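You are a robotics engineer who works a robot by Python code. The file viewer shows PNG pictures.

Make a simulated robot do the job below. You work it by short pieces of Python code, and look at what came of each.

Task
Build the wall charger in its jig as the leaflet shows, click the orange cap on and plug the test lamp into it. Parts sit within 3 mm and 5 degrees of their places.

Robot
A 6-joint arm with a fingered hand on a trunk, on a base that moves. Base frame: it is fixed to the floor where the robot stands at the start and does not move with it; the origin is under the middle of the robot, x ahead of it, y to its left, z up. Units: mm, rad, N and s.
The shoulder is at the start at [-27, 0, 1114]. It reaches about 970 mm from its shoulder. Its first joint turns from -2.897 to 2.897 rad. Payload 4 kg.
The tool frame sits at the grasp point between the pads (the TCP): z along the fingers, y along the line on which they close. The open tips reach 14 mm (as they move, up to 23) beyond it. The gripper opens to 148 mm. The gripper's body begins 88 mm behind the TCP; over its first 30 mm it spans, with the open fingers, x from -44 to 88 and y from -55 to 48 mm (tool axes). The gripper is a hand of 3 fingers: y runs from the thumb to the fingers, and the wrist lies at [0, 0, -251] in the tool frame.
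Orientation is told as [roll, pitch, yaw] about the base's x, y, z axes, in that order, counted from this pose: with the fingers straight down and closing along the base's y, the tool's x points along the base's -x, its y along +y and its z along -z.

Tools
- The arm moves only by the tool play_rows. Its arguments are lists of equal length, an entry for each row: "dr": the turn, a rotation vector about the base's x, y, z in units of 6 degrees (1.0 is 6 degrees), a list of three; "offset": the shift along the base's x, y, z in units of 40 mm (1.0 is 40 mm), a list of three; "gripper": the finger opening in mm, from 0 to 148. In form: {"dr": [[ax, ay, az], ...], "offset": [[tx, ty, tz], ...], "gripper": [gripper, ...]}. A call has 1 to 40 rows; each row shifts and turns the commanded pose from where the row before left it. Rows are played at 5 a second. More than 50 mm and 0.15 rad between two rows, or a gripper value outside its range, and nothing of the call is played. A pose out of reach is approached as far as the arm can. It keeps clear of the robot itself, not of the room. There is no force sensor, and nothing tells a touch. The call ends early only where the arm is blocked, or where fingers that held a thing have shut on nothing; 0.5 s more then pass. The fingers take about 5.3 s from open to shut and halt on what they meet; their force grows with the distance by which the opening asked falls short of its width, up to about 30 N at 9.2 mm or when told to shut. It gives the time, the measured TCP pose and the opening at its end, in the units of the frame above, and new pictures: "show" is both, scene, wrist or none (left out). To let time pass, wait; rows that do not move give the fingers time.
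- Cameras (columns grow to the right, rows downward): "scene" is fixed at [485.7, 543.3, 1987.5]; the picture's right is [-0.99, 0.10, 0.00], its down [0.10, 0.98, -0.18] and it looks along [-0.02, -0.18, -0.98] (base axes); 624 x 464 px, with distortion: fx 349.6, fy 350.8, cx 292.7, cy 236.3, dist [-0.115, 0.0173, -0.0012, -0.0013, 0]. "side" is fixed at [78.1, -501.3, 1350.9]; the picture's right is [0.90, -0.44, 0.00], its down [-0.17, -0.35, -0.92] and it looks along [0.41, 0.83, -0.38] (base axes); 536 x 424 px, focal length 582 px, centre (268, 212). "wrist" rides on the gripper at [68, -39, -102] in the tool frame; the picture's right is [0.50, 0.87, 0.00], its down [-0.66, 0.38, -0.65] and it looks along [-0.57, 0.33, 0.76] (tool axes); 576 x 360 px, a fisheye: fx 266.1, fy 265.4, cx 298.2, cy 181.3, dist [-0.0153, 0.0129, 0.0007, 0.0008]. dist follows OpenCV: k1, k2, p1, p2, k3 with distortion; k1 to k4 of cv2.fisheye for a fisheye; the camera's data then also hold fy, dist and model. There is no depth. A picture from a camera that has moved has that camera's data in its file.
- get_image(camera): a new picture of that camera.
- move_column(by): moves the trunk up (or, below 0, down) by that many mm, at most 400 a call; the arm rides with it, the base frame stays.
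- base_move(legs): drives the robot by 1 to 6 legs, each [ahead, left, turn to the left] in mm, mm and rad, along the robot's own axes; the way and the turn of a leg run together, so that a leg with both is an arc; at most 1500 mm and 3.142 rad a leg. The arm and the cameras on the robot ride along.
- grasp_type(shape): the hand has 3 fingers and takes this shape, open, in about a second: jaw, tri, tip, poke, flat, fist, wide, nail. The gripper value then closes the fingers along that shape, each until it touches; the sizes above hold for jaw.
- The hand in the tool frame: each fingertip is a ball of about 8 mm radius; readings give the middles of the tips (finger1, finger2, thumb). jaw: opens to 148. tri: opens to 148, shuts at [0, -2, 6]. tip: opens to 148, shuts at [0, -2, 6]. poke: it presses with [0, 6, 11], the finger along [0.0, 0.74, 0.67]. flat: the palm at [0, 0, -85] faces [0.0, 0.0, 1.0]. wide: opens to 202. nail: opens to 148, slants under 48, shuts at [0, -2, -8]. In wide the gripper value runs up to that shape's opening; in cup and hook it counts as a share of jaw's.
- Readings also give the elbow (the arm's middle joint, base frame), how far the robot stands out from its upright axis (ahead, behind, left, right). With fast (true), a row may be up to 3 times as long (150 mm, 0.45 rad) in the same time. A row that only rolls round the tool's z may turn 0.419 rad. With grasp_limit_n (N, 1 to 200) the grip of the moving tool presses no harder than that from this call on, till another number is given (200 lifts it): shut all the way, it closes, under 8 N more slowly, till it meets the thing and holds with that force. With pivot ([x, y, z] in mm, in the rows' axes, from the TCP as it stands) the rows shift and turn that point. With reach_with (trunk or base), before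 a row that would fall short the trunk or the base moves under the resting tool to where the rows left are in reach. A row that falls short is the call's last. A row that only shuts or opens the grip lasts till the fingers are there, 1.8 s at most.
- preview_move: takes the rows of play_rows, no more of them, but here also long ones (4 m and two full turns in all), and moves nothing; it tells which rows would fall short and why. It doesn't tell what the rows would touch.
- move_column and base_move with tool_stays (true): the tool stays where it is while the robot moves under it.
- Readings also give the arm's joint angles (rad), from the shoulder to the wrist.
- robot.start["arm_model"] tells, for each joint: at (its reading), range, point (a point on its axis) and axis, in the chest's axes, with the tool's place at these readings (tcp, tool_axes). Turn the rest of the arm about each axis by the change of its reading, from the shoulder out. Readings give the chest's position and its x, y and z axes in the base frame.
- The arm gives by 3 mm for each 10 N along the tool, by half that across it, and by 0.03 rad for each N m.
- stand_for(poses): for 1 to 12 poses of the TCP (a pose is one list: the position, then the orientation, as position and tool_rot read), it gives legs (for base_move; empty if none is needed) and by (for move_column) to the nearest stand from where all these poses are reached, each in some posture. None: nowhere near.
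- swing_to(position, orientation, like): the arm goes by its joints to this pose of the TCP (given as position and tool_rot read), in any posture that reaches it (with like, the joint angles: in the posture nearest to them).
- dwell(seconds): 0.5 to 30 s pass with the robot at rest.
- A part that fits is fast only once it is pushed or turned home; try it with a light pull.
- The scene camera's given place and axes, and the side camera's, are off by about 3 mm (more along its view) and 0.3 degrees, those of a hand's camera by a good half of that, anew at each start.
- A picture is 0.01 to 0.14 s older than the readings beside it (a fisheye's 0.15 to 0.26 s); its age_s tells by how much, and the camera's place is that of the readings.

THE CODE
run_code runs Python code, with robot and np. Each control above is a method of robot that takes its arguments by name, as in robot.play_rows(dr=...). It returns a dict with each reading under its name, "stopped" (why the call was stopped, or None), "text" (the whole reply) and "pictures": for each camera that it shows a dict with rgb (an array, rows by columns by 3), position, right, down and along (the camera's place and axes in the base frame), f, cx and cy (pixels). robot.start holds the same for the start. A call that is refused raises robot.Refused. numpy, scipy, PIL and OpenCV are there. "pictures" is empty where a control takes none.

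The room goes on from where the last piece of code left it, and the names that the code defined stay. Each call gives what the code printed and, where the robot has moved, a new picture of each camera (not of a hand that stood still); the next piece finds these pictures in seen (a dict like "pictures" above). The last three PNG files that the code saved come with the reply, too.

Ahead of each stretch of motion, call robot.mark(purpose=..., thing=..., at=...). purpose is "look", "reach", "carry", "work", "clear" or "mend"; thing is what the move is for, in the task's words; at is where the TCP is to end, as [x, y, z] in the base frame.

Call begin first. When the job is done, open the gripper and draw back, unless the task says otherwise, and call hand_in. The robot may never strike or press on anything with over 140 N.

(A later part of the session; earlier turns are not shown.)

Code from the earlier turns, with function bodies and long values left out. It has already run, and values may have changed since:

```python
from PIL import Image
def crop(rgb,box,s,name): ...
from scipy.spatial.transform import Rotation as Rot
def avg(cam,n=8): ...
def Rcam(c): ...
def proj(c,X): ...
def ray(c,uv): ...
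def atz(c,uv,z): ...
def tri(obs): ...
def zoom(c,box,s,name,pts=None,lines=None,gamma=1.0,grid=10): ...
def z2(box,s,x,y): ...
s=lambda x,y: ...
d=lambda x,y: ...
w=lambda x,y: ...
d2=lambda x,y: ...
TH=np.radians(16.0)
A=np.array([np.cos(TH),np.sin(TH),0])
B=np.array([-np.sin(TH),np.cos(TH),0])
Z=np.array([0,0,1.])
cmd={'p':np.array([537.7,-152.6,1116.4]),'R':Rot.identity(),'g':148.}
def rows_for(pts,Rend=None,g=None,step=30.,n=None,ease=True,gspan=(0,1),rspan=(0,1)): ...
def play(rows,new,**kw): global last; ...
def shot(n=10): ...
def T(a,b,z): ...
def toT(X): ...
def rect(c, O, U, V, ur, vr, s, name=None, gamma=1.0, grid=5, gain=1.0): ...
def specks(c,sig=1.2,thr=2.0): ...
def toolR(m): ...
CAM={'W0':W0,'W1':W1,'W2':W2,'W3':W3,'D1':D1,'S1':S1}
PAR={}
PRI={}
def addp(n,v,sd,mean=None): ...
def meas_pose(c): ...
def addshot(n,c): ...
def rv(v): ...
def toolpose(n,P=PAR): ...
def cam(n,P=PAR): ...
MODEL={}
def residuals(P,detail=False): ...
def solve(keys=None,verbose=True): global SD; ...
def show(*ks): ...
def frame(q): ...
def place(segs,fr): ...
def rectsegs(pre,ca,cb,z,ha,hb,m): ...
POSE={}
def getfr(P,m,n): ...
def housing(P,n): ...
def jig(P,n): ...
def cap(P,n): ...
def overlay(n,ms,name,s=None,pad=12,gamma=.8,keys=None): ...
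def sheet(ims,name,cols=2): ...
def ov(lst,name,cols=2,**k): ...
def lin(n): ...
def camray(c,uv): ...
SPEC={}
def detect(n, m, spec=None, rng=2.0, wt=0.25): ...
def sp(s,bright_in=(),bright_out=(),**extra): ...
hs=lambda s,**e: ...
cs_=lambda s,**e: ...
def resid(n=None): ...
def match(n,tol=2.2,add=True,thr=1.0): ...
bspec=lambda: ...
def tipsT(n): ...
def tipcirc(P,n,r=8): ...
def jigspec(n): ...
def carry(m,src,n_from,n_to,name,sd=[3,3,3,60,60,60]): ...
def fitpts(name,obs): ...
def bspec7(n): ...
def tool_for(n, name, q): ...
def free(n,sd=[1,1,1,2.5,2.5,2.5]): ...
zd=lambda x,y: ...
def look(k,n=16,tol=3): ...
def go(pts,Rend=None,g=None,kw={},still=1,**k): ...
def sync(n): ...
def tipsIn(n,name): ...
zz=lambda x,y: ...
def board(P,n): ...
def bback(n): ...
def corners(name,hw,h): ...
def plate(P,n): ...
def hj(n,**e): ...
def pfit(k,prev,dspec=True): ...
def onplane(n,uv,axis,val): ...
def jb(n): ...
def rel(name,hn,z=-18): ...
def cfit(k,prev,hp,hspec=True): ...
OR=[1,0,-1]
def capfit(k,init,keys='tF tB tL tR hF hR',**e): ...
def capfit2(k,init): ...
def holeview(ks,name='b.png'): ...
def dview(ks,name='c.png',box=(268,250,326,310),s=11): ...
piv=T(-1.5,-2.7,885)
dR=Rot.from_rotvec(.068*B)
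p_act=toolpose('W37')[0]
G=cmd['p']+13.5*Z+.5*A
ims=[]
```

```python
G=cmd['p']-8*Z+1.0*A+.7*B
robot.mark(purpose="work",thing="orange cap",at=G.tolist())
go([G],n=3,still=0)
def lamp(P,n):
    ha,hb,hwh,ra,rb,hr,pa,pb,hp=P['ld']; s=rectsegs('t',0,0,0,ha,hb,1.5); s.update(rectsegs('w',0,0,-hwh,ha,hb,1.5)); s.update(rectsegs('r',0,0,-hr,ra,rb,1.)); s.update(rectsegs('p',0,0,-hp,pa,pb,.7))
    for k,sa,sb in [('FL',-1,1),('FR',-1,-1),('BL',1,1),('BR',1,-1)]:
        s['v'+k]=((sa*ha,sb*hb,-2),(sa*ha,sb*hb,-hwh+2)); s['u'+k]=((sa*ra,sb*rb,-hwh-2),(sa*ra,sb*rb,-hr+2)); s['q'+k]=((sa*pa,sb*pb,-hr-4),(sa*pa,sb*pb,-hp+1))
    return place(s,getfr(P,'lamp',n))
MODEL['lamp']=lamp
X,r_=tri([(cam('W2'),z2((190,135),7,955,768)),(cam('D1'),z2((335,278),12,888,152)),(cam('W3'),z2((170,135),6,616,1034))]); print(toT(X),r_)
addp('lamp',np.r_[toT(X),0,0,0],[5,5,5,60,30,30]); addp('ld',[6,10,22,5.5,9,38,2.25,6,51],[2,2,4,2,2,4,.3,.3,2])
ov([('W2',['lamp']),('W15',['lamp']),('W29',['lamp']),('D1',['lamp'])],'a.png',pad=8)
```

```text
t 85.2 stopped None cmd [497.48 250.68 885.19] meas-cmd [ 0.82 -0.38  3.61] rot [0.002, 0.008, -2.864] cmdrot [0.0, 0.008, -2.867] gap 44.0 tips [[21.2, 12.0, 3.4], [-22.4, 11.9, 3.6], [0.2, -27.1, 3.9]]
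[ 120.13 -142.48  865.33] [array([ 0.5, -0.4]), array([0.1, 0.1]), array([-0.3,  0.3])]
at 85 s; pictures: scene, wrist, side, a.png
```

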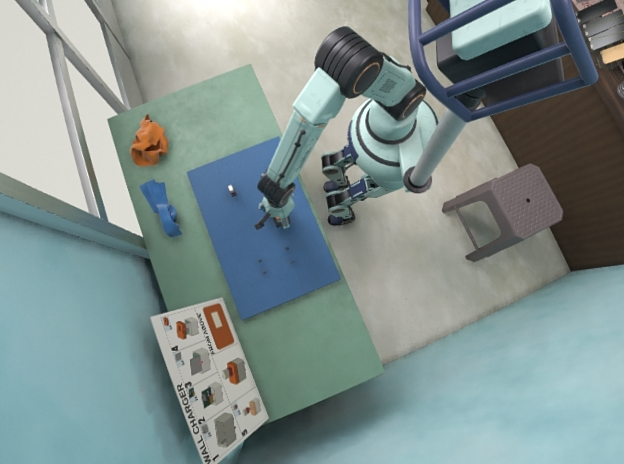

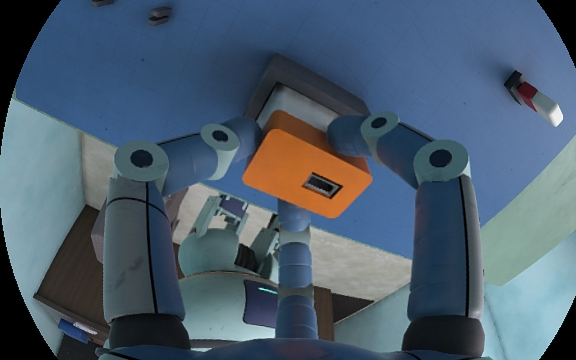

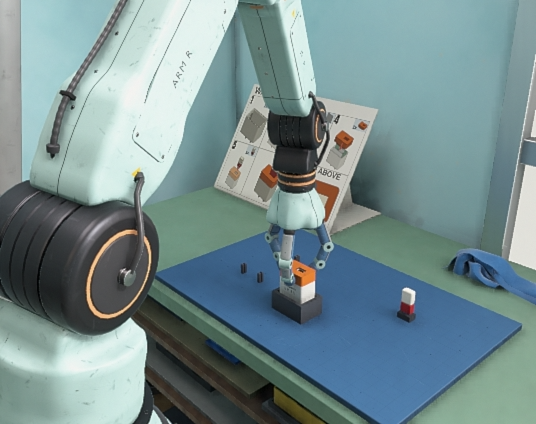

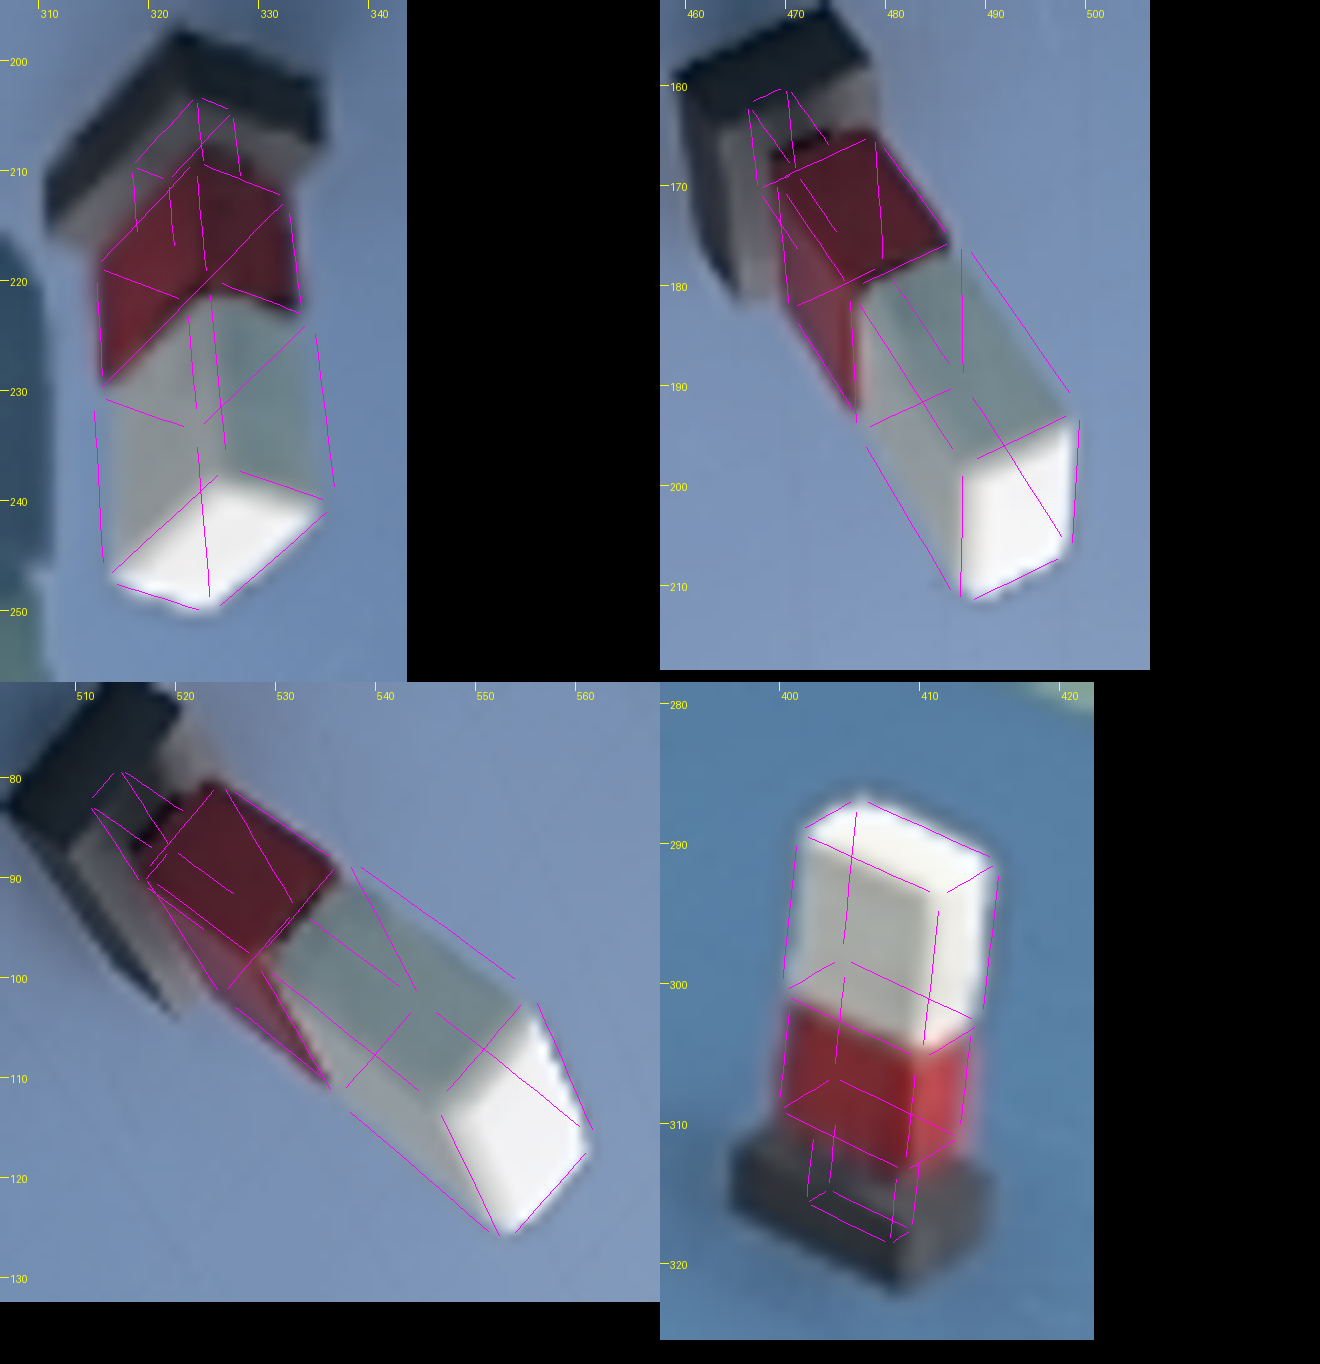

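```python
PAR['ld'][:]=[5.4,8.9,22,5.6,9.1,40,2.25,6,52.3]; PRI['ld']=(PAR['ld'].copy(),np.array([.5,.5,2,.5,.5,1.5,.2,.2,.7]))
detect('W2','lamp',sp('tF tB tL tR vBL vFR uBL uFR',['t']),rng=1.5); detect('W15','lamp',sp('tF tB tL tR vBL vFR uBL uFR',['t']),rng=1.5); detect('W29','lamp',sp('tF tB tL tR vBL vFR uBL uFR',['t']),rng=1.5); detect('D1','lamp',sp('tB tL vFL vBR',['t']),rng=1.5)
solve(['lamp','ld']); show('lamp','ld')
p=cmd['p'].copy()
robot.mark(purpose="clear",thing="orange cap",at=(p+40*Z).tolist())
go([p+3*Z],g=54,n=1,still=2)
o,R=frame(PAR['lamp']); G=o+R@np.array([0,1.4,-12.]); print(toT(G))
robot.mark(purpose="reach",thing="test lamp",at=G.tolist())
go([p+55*Z,G+72*Z,G+32*Z],Rot.from_euler('z',TH-np.pi+.002),g=34,n=11,gspan=(.3,.9))
look(40); print(tipsIn('W40','lamp'))
ov([('W40',['lamp','tips']),('D40',['lamp','tips'])],'a.png'); dview([38,40])
```

```text
rms 0.786340488084926
lamp [ 119.68 -142.49  866.18   22.57    7.97   -7.97] +- [ 0.14  0.27  0.2  21.41 14.71  7.54]
ld [ 5.47  8.94 22.    6.02  8.99 40.    2.25  6.   52.3 ] +- [0.11 0.19 2.   0.23 0.38 1.5  0.2  0.2  0.7 ]
t 86.3 stopped None cmd [497.48 250.68 888.19] meas-cmd [0.62 0.82 0.61] rot [0.002, 0.008, -2.864] cmdrot [0.0, 0.008, -2.867] gap 52.0 tips [[28.8, 15.4, 4.9], [-29.3, 15.3, 6.5], [-0.2, -32.8, 4.8]]
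[ 119.74 -141.    854.2 ]
t 88.9 stopped None cmd [653.46 145.47 886.2 ] meas-cmd [1.44 0.73 0.8 ] rot [-0.001, 0.0, -2.865] cmdrot [0.0, 0.0, -2.86] gap 33.1 tips [[21.8, 11.7, 6.0], [-22.6, 11.9, 6.2], [0.0, -25.5, 6.5]]
W40 matched 5
W40 tool [ 120.72 -141.26  888.78] cmd [ 119.74 -141.    886.2 ] [-0.01 -0.04  2.01 -0.27  1.81 -0.73]
[[ 22.7  -10.87  16.42]
 [-21.69  -9.99  16.66]
 [  1.81  26.84  15.93]]
at 89 s; pictures: scene, wrist, side, a.png, c.png
```

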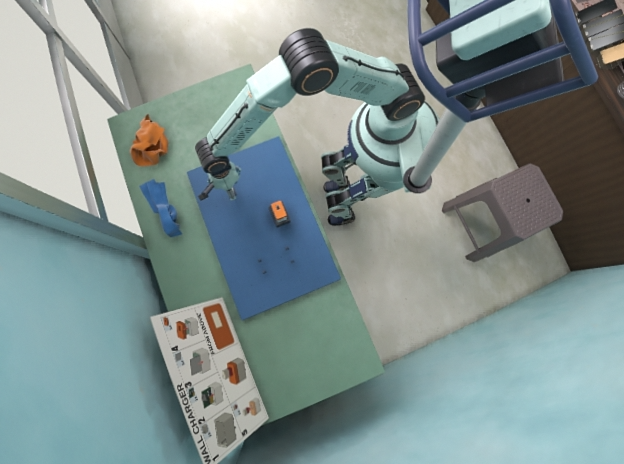

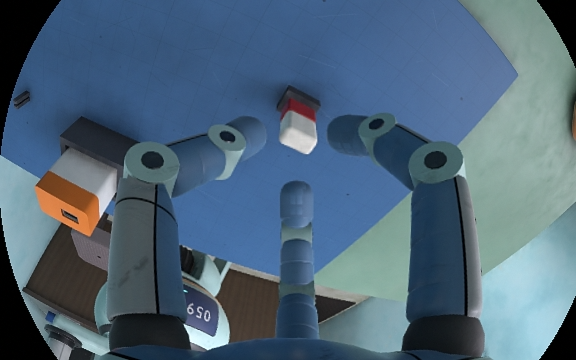

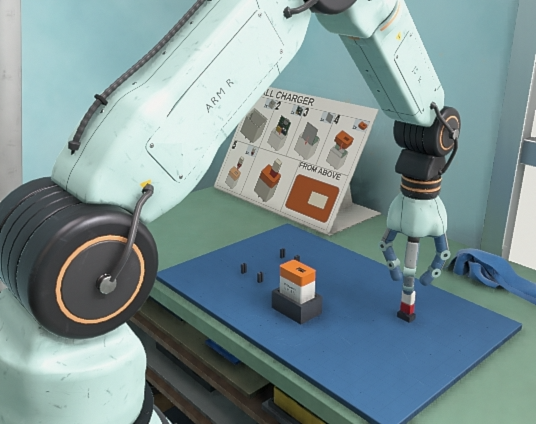

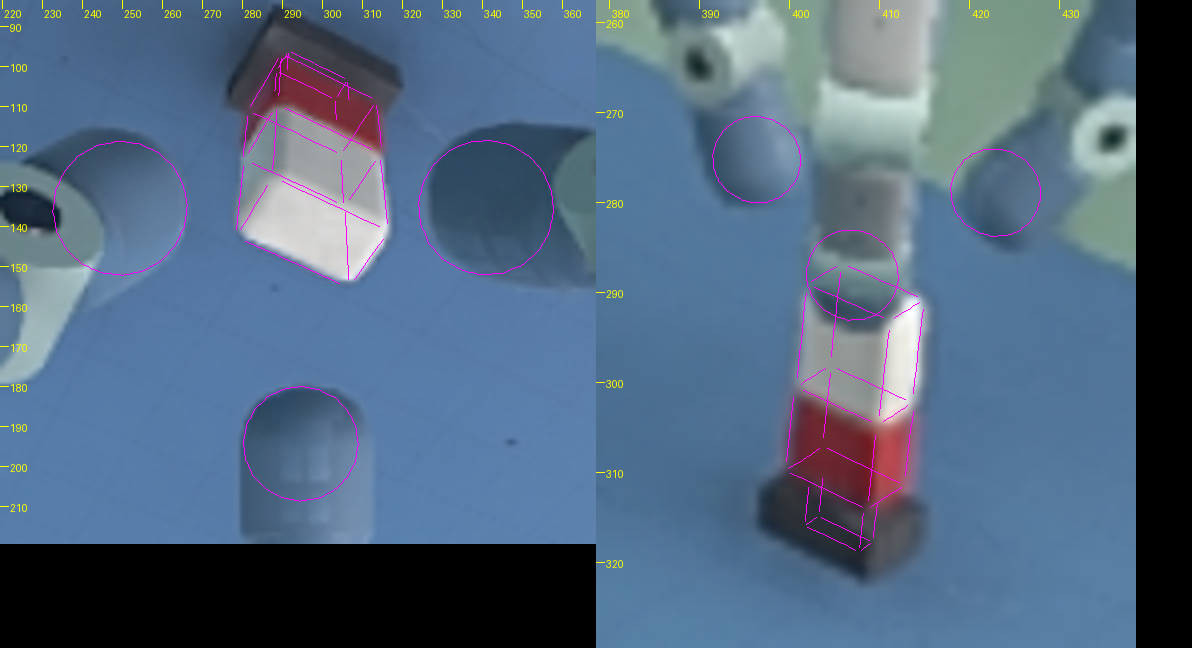

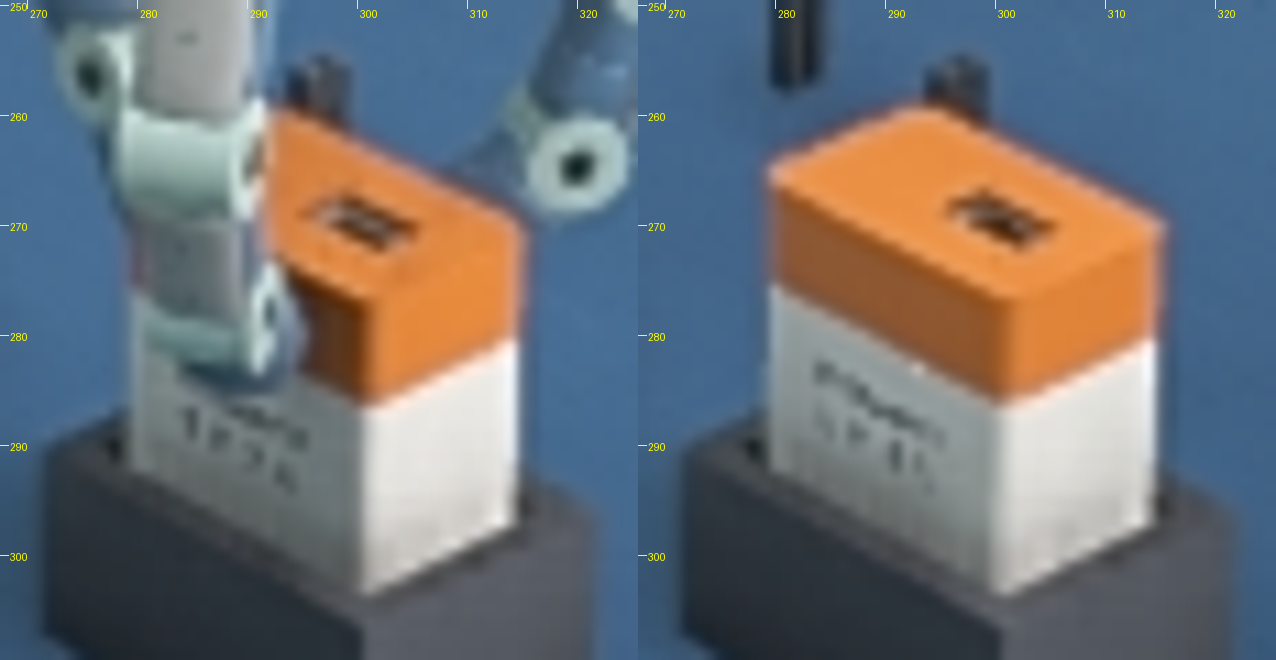

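```python
RD=[1,-1,0]
detect('W40','lamp',sp('tF tB tL tR vBR vFL wB wL rB uBR uFL',['t','w'],rB=dict(ch=RD,pol=-A),uBR=dict(ch=RD),uFL=dict(ch=RD)),rng=1.7)
detect('D1','lamp',sp('tB tL vFL vBR wF wR rF',['t'],wF=dict(pol=Z),wR=dict(pol=Z),rF=dict(ch=RD,pol=Z,wt=.5)),rng=1.5)
solve(['lamp','ld']); show('lamp','ld')
addp('c40',PAR['c38'],[2,2,1,40,20,20]); POSE['cap','W40']='c40'; POSE['cap','D40']='c40'
detect('W40','cap',cs_('tF tB tL tR',tF=dict(ch=OR),tL=dict(ch=OR)),rng=2); detect('D40','cap',cs_('tF tB tL tR'),rng=1.5); solve(['c40']); show('c40')
sync('W40'); o,R=frame(PAR['lamp']); G=o+R@np.array([0,1.5,-10.]); print(toT(G))
go([G+14*Z,G],Rot.from_euler('z',TH-np.pi+.004),g=27,n=6,still=0)
go([G],g=0,n=3,still=2,kw=dict(grasp_limit_n=9))
look(41); print(tipsIn('W41','lamp'))
ov([('W41',['lamp','tips']),('D41',['lamp','tips'])],'a.png'); zoom(CAM['W41'],(255,95,345,225),8,'b.png',gamma=.8)
```

```text
rms 0.789694589747799
lamp [ 119.91 -142.68  865.93   13.83   18.09   -0.58] +- [ 0.08  0.09  0.11 12.43  5.11  4.64]
ld [ 5.29  9.25 22.79  5.76  9.68 39.65  2.25  6.   52.3 ] +- [0.08 0.07 0.3  0.17 0.18 0.53 0.2  0.2  0.7 ]
rms 0.7873422172878257
c40 [ -0.9   -2.64 895.1  -13.19   2.41  -2.62] +- [ 0.25  0.24  0.13 14.92  5.78  4.89]
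[ 119.89 -141.    855.96]
t 90.5 stopped None cmd [653.61 145.51 855.96] meas-cmd [-0.11 -1.41 -2.16] rot [-0.001, 0.002, -2.855] cmdrot [0.0, 0.0, -2.858] gap 26.6 tips [[18.2, 11.5, 5.7], [-18.1, 11.0, 6.3], [0.0, -20.8, 6.4]]
t 92.2 stopped None cmd [653.61 145.51 855.96] meas-cmd [-0.21 -1.51 -2.16] rot [-0.001, 0.002, -2.855] cmdrot [0.0, 0.0, -2.858] gap 16.0 tips [[11.1, 6.3, 4.9], [-11.5, 7.5, 5.4], [-0.3, -12.8, 3.7]]
W41 matched 4
W41 tool [ 119.44 -141.28  853.54] cmd [ 119.89 -141.    855.96] [ 0.21 -0.06  0.32 -0.27  0.92 -1.03]
[[ 10.6   -5.28 -17.21]
 [-12.01  -6.33 -17.69]
 [ -0.67  13.91 -16.33]]
at 92 s; pictures: scene, wrist, side, a.png, b.png
```

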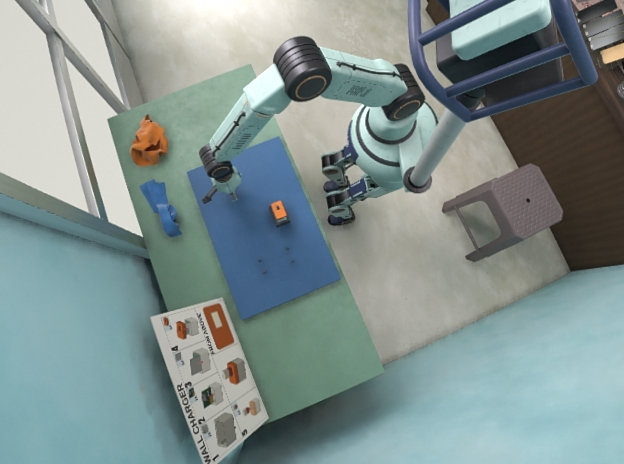

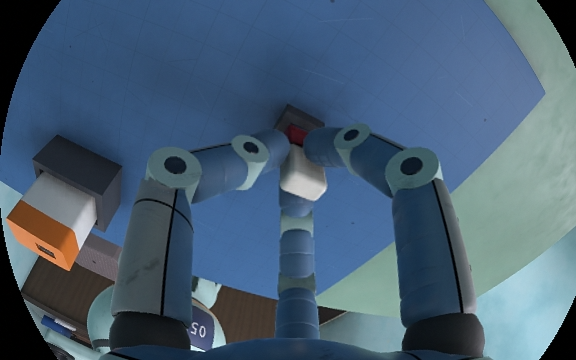

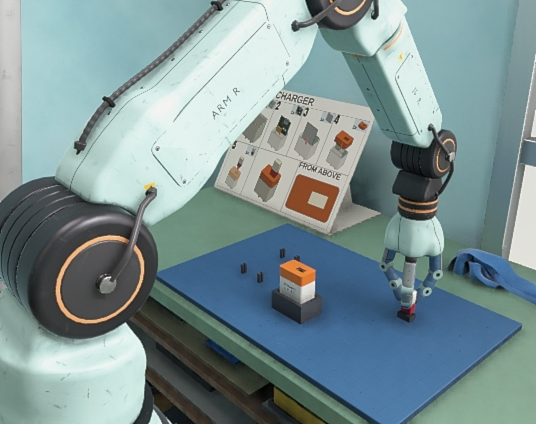

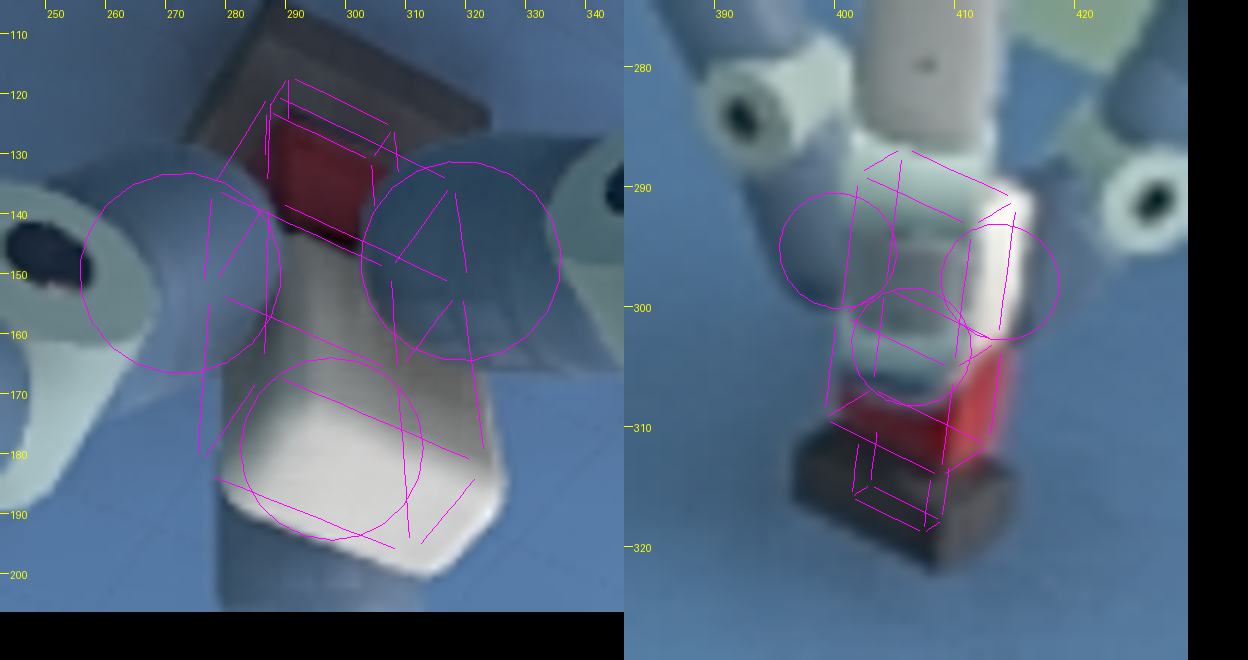

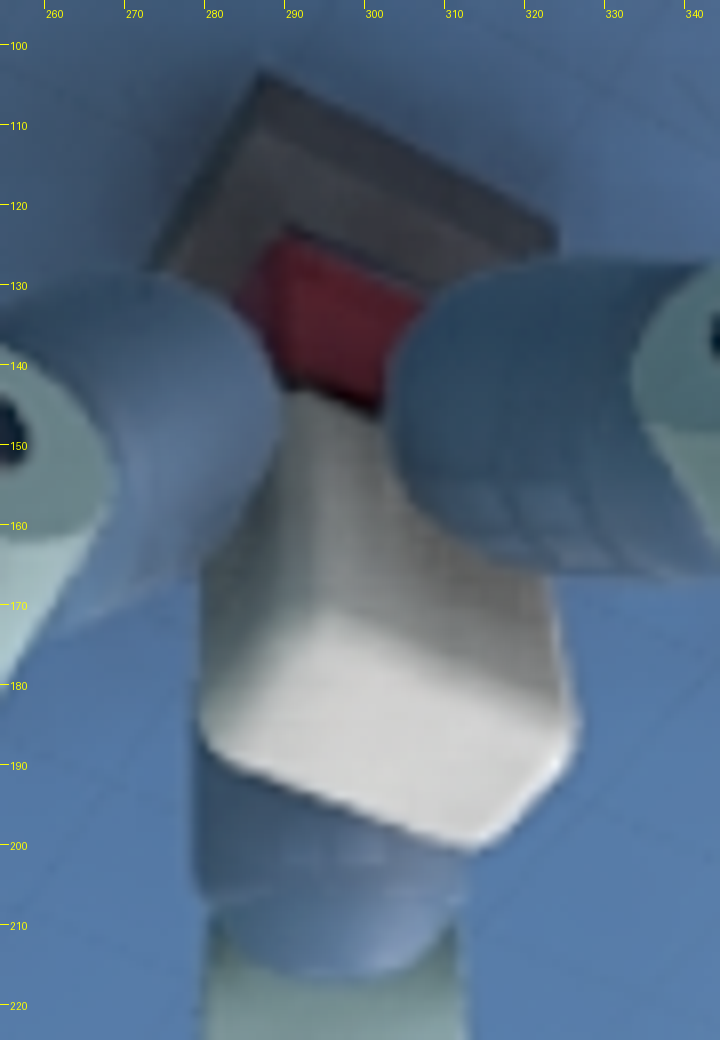

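```python
addp('l41',PAR['lamp']+[0,-1.6,.8,0,25,0],[2,2,1,40,60,60]); POSE['lamp','W41']='l41'; POSE['lamp','D41']='l41'
lspec=lambda:sp('tF tR vBR wB rB rL',['t','w'],rB=dict(ch=RD,pol=-A,t=(.45,.95)),rL=dict(ch=RD,pol=-B,t=(.4,1),wt=.5),vBR=dict(t=(0,.5),pol=B),wB=dict(t=(.7,1)))
for rr in (2.5,1.5): detect('W41','lamp',lspec(),rng=rr); detect('D41','lamp',sp('vBR',vBR=dict(pol=-A)),rng=rr); solve(['l41'],False)
show('l41'); print(tipsIn('W41','l41'))
sync('W41'); p=cmd['p'].copy()
p2,R2=tool_for('W41','l41',[-1.7,-10.6,955.5,0,0,0]); print(toT(p2),R2.as_euler('xyz'))
robot.mark(purpose="carry",thing="test lamp",at=(p2-20*Z).tolist())
go([p+45*Z,T(85,-105,952),p2+16*Z,p2],R2,n=14,rspan=(.12,.8))
look(42); jb('W42'); carry('lamp','l41','W41','W42','l42',[1,1,1,25,40,40]); print(PAR['l42']); POSE['cap','W42']='c40'; POSE['cap','D42']='c40'
ov([('W42',['lamp','cap']),('D42',['lamp','cap'])],'a.png'); zoom(CAM['W42'],(245,75,355,205),8,'b.png',gamma=.8); dview([42],box=(275,225,325,290),s=14)
```

```text
l41 [ 118.54 -145.74  866.53    7.82   56.66   -9.28] +- [ 0.58  0.5   0.69 21.91 13.36  9.62]
[[ 11.86  -2.87 -17.87]
 [-10.74  -4.07 -18.1 ]
 [  0.49  16.28 -17.62]]
[ -0.89  -6.9  942.27] [ 0.06 -0.01 -2.86]
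t 95.4 stopped None cmd [500.55 241.13 942.27] meas-cmd [-0.35  0.37  0.43] rot [0.062, -0.009, -2.862] cmdrot [0.055, -0.009, -2.864] gap 16.2 tips [[11.1, 6.3, 4.9], [-12.5, 7.1, 3.5], [-0.3, -12.8, 3.7]]
W42 matched 7
W42 tool [ -1.13  -6.6  943.92] cmd [ -0.89  -6.9  942.27] [-0.65 -0.16  1.7   1.14 -1.22 -2.07]
[ -2.11 -10.46 957.14   1.12  -4.73  -2.66]
at 95 s; pictures: scene, wrist, side, a.png, b.png, c.png
```

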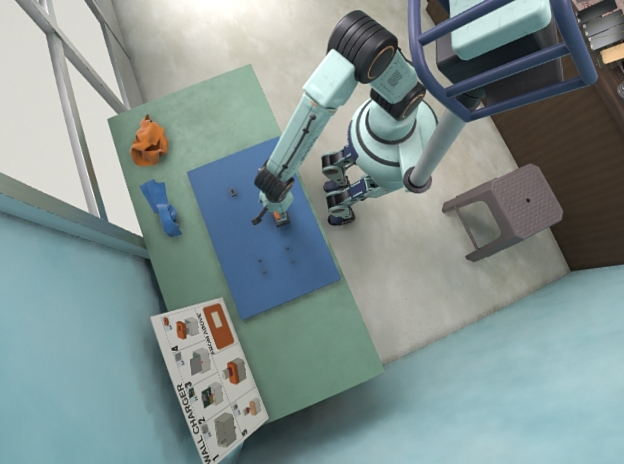

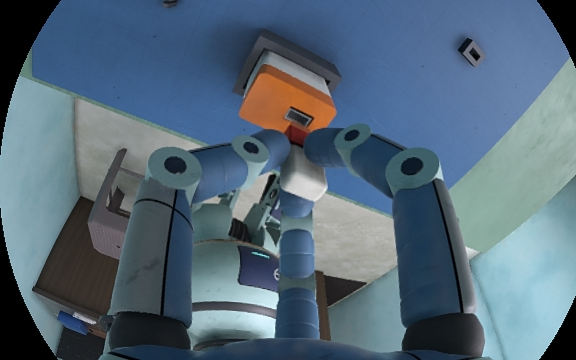

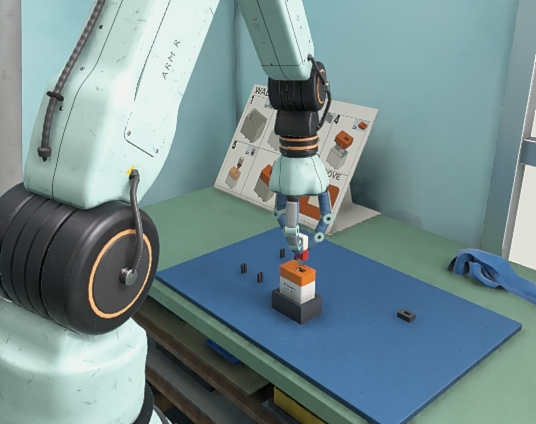

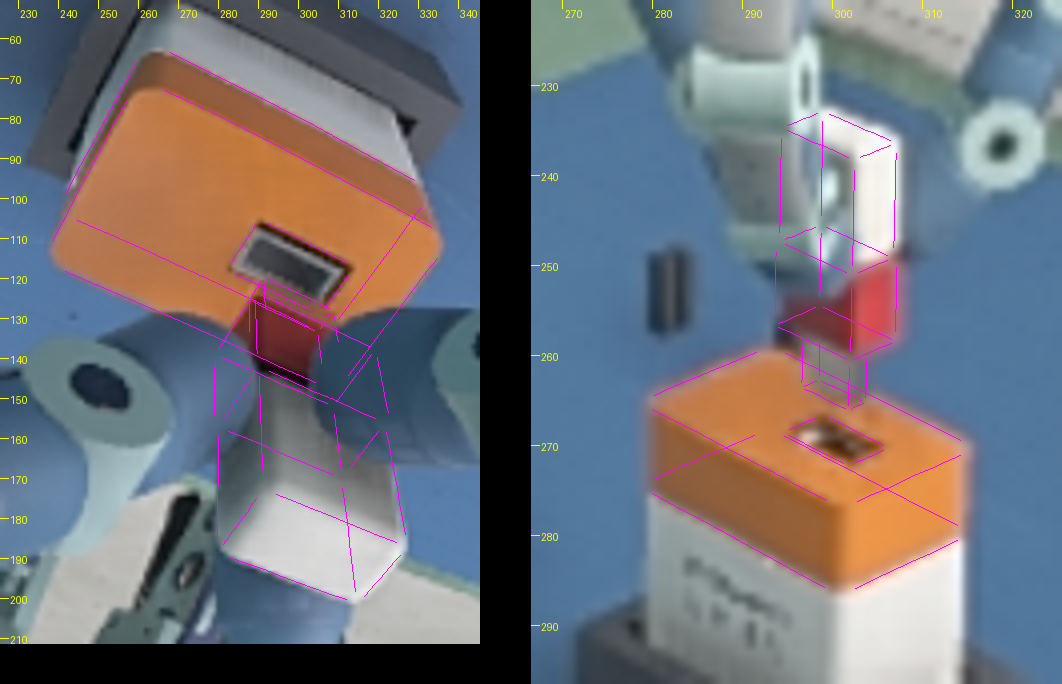

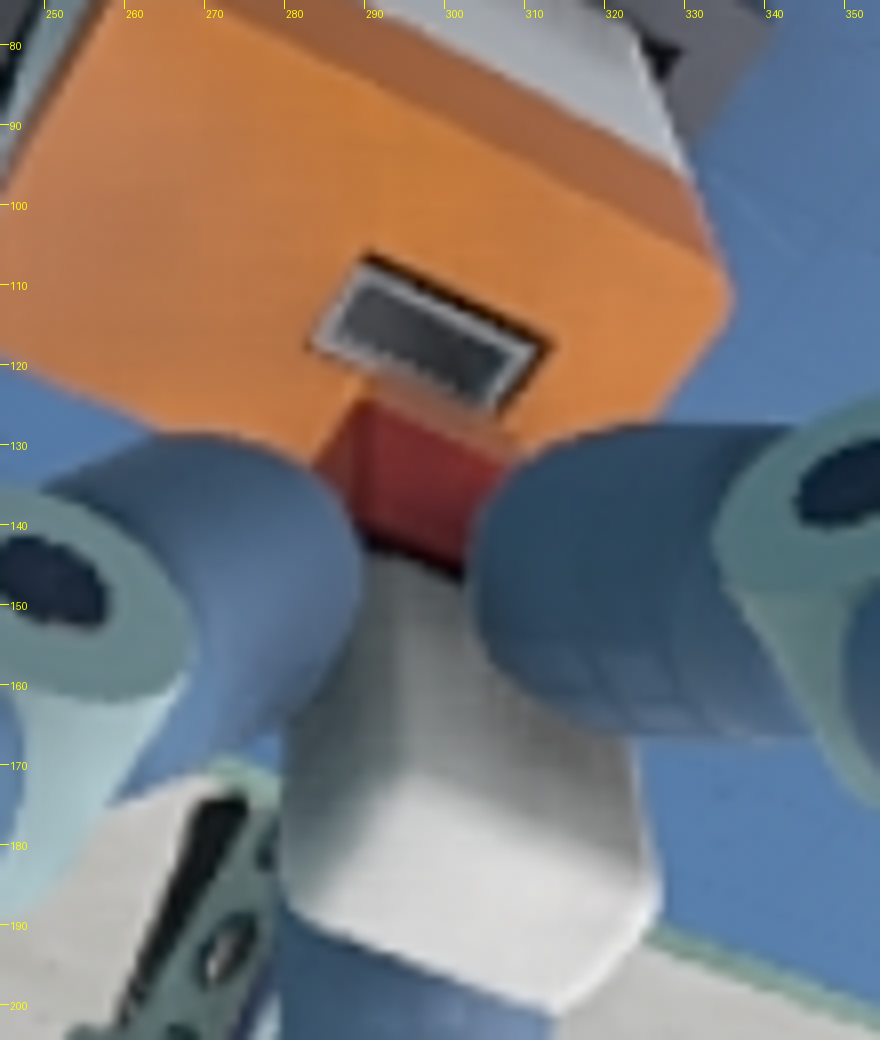

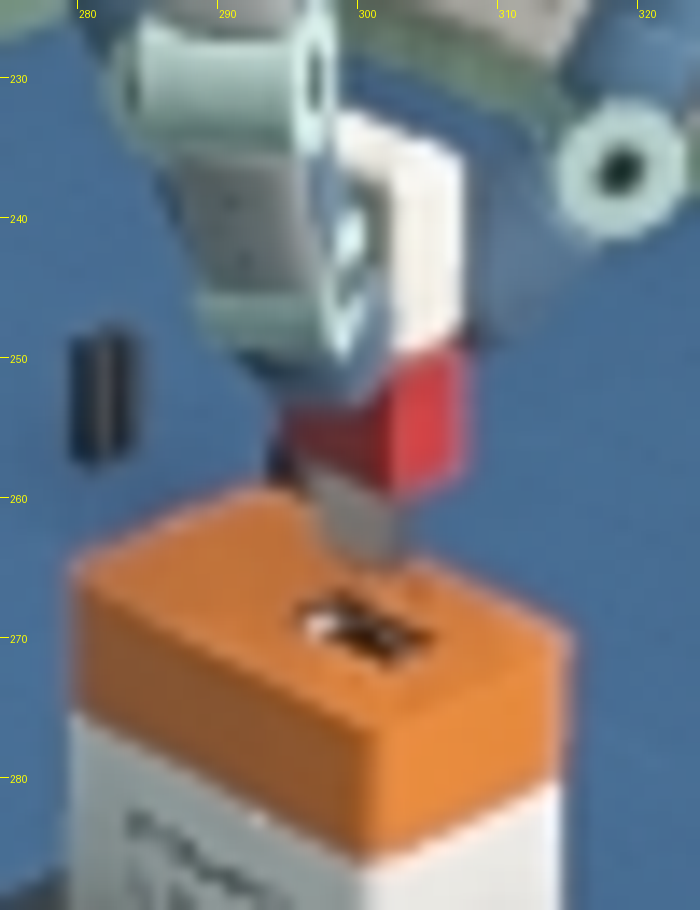

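```python
detect('W42','cap',dict(tB=dict(pol=-A),tL=dict(ch=OR,pol=-B,t=(0,.35)),tF=dict(ch=OR,pol=A,t=(.7,1)),tR=dict(ch=OR,pol=B,t=(.65,1)),hB=dict(pol=A),hR=dict(pol=-B,t=(.3,1)),bB=dict(pol=A)),rng=1.7)
solve(['c40']); show('c40')
def sock(P,n):
    return place(rectsegs('s',0,0,0,P['sd'][3],P['sd'][4],1.2),getfr(P,'sock',n))
MODEL['sock']=sock; addp('sock',[-1.8,-10.7,893.9,0],[1,1,.15,15])
detect('W42','sock',dict(sB=dict(pol=-A),sR=dict(pol=B,t=(.3,1)),sL=dict(ch=[-1,0,1],pol=-B,wt=.5),sF=dict(ch=[-1,0,1],pol=A,t=(.75,1),wt=.5)),rng=1.7); solve(['sock']); show('sock')
def lfit(k,extra=[]):
    w='W%d'%k; d_='D%d'%k
    for rr in (2,1.4):
        s=lspec(); s['uBL']=dict(pol=-B,t=(.1,1)); s['rB']=dict(pol=A,t=(.4,.95)); s['rL']=dict(pol=B,t=(.4,.95)); s.pop('wB')
        detect(w,'lamp',s,rng=rr)
        detect(d_,'lamp',dict(vBR=dict(pol=-A),tB=dict(pol=-A,t=(0,.8)),wR=dict(pol=Z),uBR=dict(ch=RD,pol=-A,wt=.5),uFR=dict(pol=A),rR=dict(ch=RD,pol=Z,wt=.5),rF=dict(pol=-Z,t=(0,.7))),rng=rr)
        solve(['l%d'%k]+extra,False)
    show('l%d'%k,*extra); print({k_[2]:np.round(v*.25,2).tolist() for k_,v in residuals(PAR,True).items() if w in k_ and 'lamp' in k_}); print({k_[2]:np.round(v*.25,2).tolist() for k_,v in residuals(PAR,True).items() if d_ in k_ and 'lamp' in k_})
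    o,R=frame(PAR['l%d'%k]); print('plug end - socket',toT(o+R@[0,0,-PAR['ld'][8]])-PAR['sock'][:3])
s=dict(SPEC['W40','lamp']); s['uBL']=dict(pol=-B); s['rL']=dict(ch=RD,pol=-B); detect('W40','lamp',s,rng=1.7)
s=dict(SPEC['D1','lamp']); s.update(uBR=dict(ch=RD,pol=-A,wt=.5),uFR=dict(pol=A),uFL=dict(ch=RD,pol=A,wt=.5),rR=dict(ch=RD,pol=Z,wt=.5)); detect('D1','lamp',s,rng=1.5)
lfit(42,['ld','lamp'])
ov([('W42',['lamp','sock']),('D42',['lamp','sock'])],'a.png',pad=6)
```

```text
rms 0.7839229266295781
c40 [ -0.93  -2.68 895.1  -10.89   1.04  -2.15] +- [0.06 0.09 0.08 4.24 5.   3.58]
rms 0.7832116117491343
sock [ -2.09 -10.47 893.9    0.98] +- [ 0.17  0.16  0.15 14.72]
l42 [ -1.44 -10.16 957.99   4.78  -7.53   7.48] +- [ 0.21  0.2   0.2  16.75  7.56  7.03]
ld [ 5.23  9.28 22.77  5.71  9.67 39.77  2.25  6.   52.3 ] +- [0.05 0.06 0.19 0.11 0.1  0.26 0.2  0.2  0.7 ]
lamp [ 119.9  -142.58  865.97    7.99    9.99   -1.85] +- [ 0.08  0.09  0.1  10.92  4.31  3.98]
{'tF': [-0.11, 0.21], 'tR': [0.1], 'vBR': [-0.2], 'rB': [-0.09], 'rL': [-0.12]}
{'vBR': [-0.4], 'tB': [0.09], 'wR': [-0.08], 'uBR': [-0.2], 'uFR': [-0.31], 'rR': [0.16], 'rF': [-0.01]}
plug end - socket [ 0.27 -0.08 11.79]
at 95 s; pictures: a.png
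```

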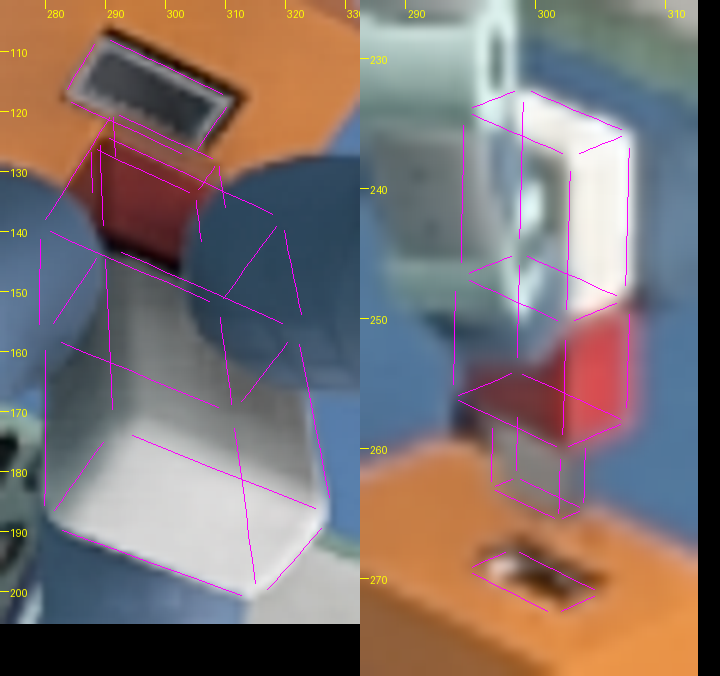

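```python
PAR['sock'][0]=-1.95
sync('W42'); go([cmd['p']-9.3*Z-.1*A+.1*B],n=3)
def lshot(k,prev):
    w=look(k); POSE['cap',w]='c40'; POSE['cap','D%d'%k]='c40'
    detect(w,'cap',dict(tB=dict(pol=-A),tL=dict(ch=OR,pol=-B,t=(0,.35)),bB=dict(pol=A)),rng=2); jb(w); print(toT(toolpose(w)[0]))
    carry('lamp','l%d'%prev,'W%d'%prev,w,'l%d'%k,[1,1,1,25,40,40]); print(PAR['l%d'%k]); return w
lshot(43,42); lfit(43)
ov([('W43',['lamp','sock']),('D43',['lamp','sock'])],'a.png',pad=6); zoom(CAM['W43'],(265,100,335,160),14,'b.png',gamma=.8)
```

```text
t 96.2 stopped None cmd [500.04 241.16 934.6 ] meas-cmd [-0.34 -0.76 -1.2 ] rot [0.059, -0.01, -2.863] cmdrot [0.06, -0.006, -2.862] gap 16.2 tips [[11.1, 6.3, 4.9], [-12.5, 7.1, 3.5], [-0.3, -12.8, 3.7]]
W43 matched 6
W43 tool [ -0.46  -6.7  934.4 ] cmd [ -1.37  -6.72 934.6 ] [ 1.17  0.59  0.97 -0.42  0.21  0.06]
[ -0.72  -7.05 934.46]
[ -0.87 -10.42 948.55   4.69  -5.67   9.12]
l43 [ -0.85 -10.34 948.59 -10.21  -7.9   10.26] +- [ 0.19  0.19  0.19 15.89  6.16  5.98]
{'tF': [0.03, 0.12], 'tR': [0.19], 'vBR': [-0.08], 'rB': [0.05], 'rL': [0.01]}
{'vBR': [0.49], 'tB': [0.01], 'wR': [-0.21], 'uBR': [0.15], 'uFR': [-0.1], 'rR': [-0.05], 'rF': [-0.2]}
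plug end - socket [ 0.56 -0.28  2.39]
at 96 s; pictures: scene, wrist, side, a.png, b.png
```

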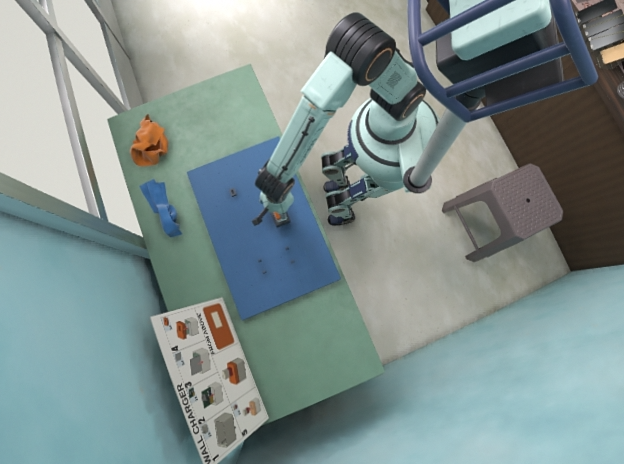

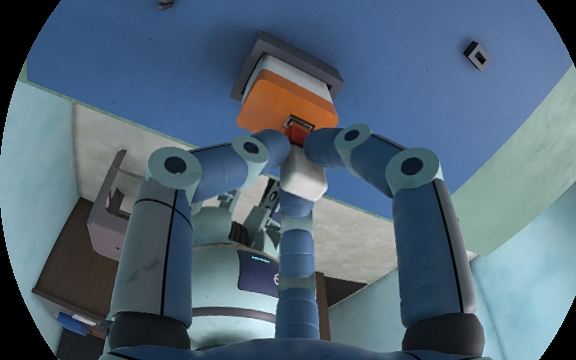

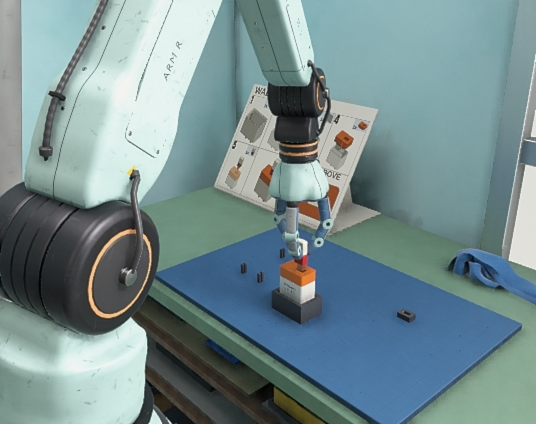

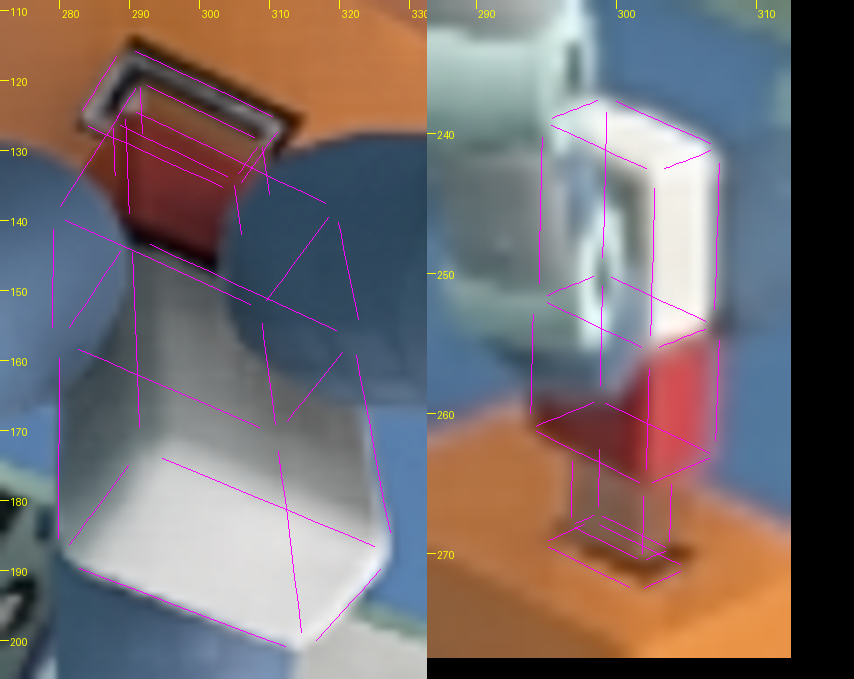

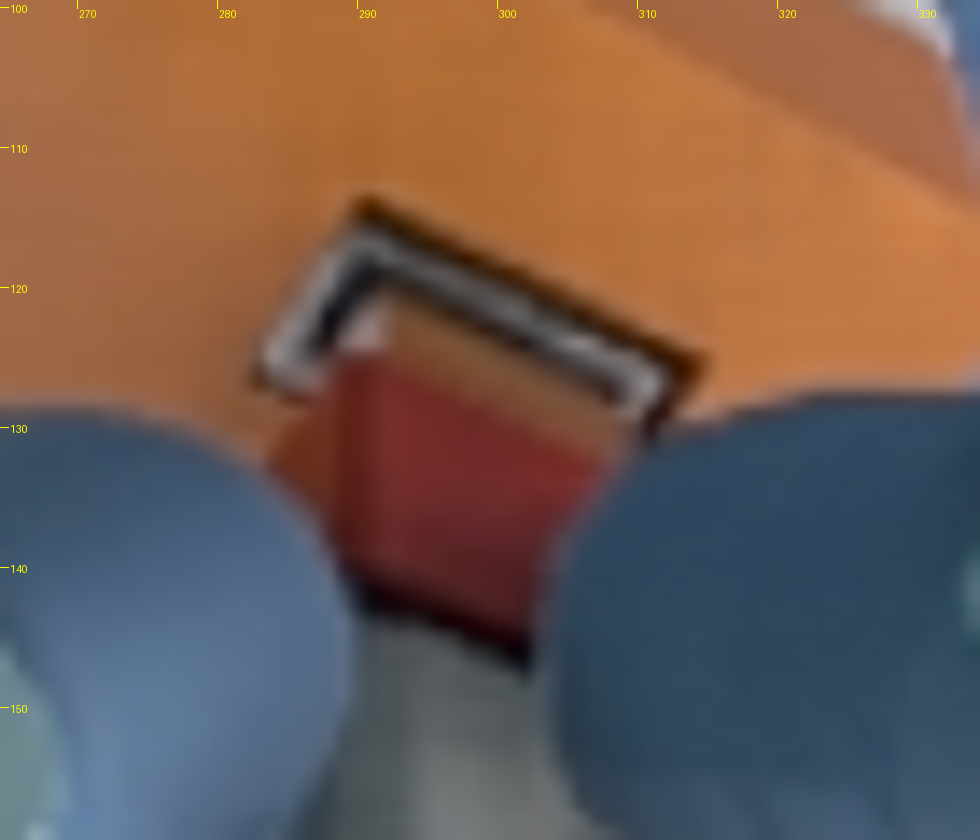

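```python
sync('W43'); p=cmd['p']-.6*A+.3*B
robot.mark(purpose="work",thing="test lamp",at=(p-14*Z).tolist())
go([p-1*Z,p-9*Z-.2*A],n=5)
lshot(44,43); lfit(44); print(tipsIn('W44','l44'))
ov([('W44',['lamp','sock']),('D44',['lamp','sock'])],'a.png',pad=6); dview([43,44],box=(270,230,325,305),s=10)
```

```text
t 97.5 stopped None cmd [499.9  241.09 925.46] meas-cmd [-0.6   2.11  0.84] rot [0.061, -0.009, -2.863] cmdrot [0.058, -0.008, -2.863] gap 16.1 tips [[10.2, 6.7, 5.4], [-12.5, 7.1, 3.5], [0.2, -11.7, 4.6]]
W44 matched 6
W44 tool [ -1.76  -6.35 925.96] cmd [ -1.52  -6.75 925.46] [ 0.31 -1.24  0.06  1.77 -0.66 -0.47]
[ -1.84  -6.74 926.09]
[ -1.98 -10.03 940.22 -10.62  -8.06   9.47]
l44 [ -1.23  -9.94 941.47 -47.67 -12.68  -1.13] +- [ 0.21  0.2   0.21 12.71  6.39  6.05]
{'tF': [0.24, -0.17], 'tR': [0.02], 'vBR': [-0.04], 'rB': [-0.12], 'rL': [-0.15], 'uBL': [0.36]}
{'vBR': [0.23], 'tB': [0.08], 'wR': [-0.22], 'uBR': [0.04], 'uFR': [0.11], 'rR': [0.06]}
plug end - socket [ 0.77 -0.13 -4.73]
[[  9.69  -3.09 -20.51]
 [-12.95  -4.47 -18.41]
 [ -1.17  14.84 -20.46]]
at 98 s; pictures: scene, wrist, side, a.png, c.png
```

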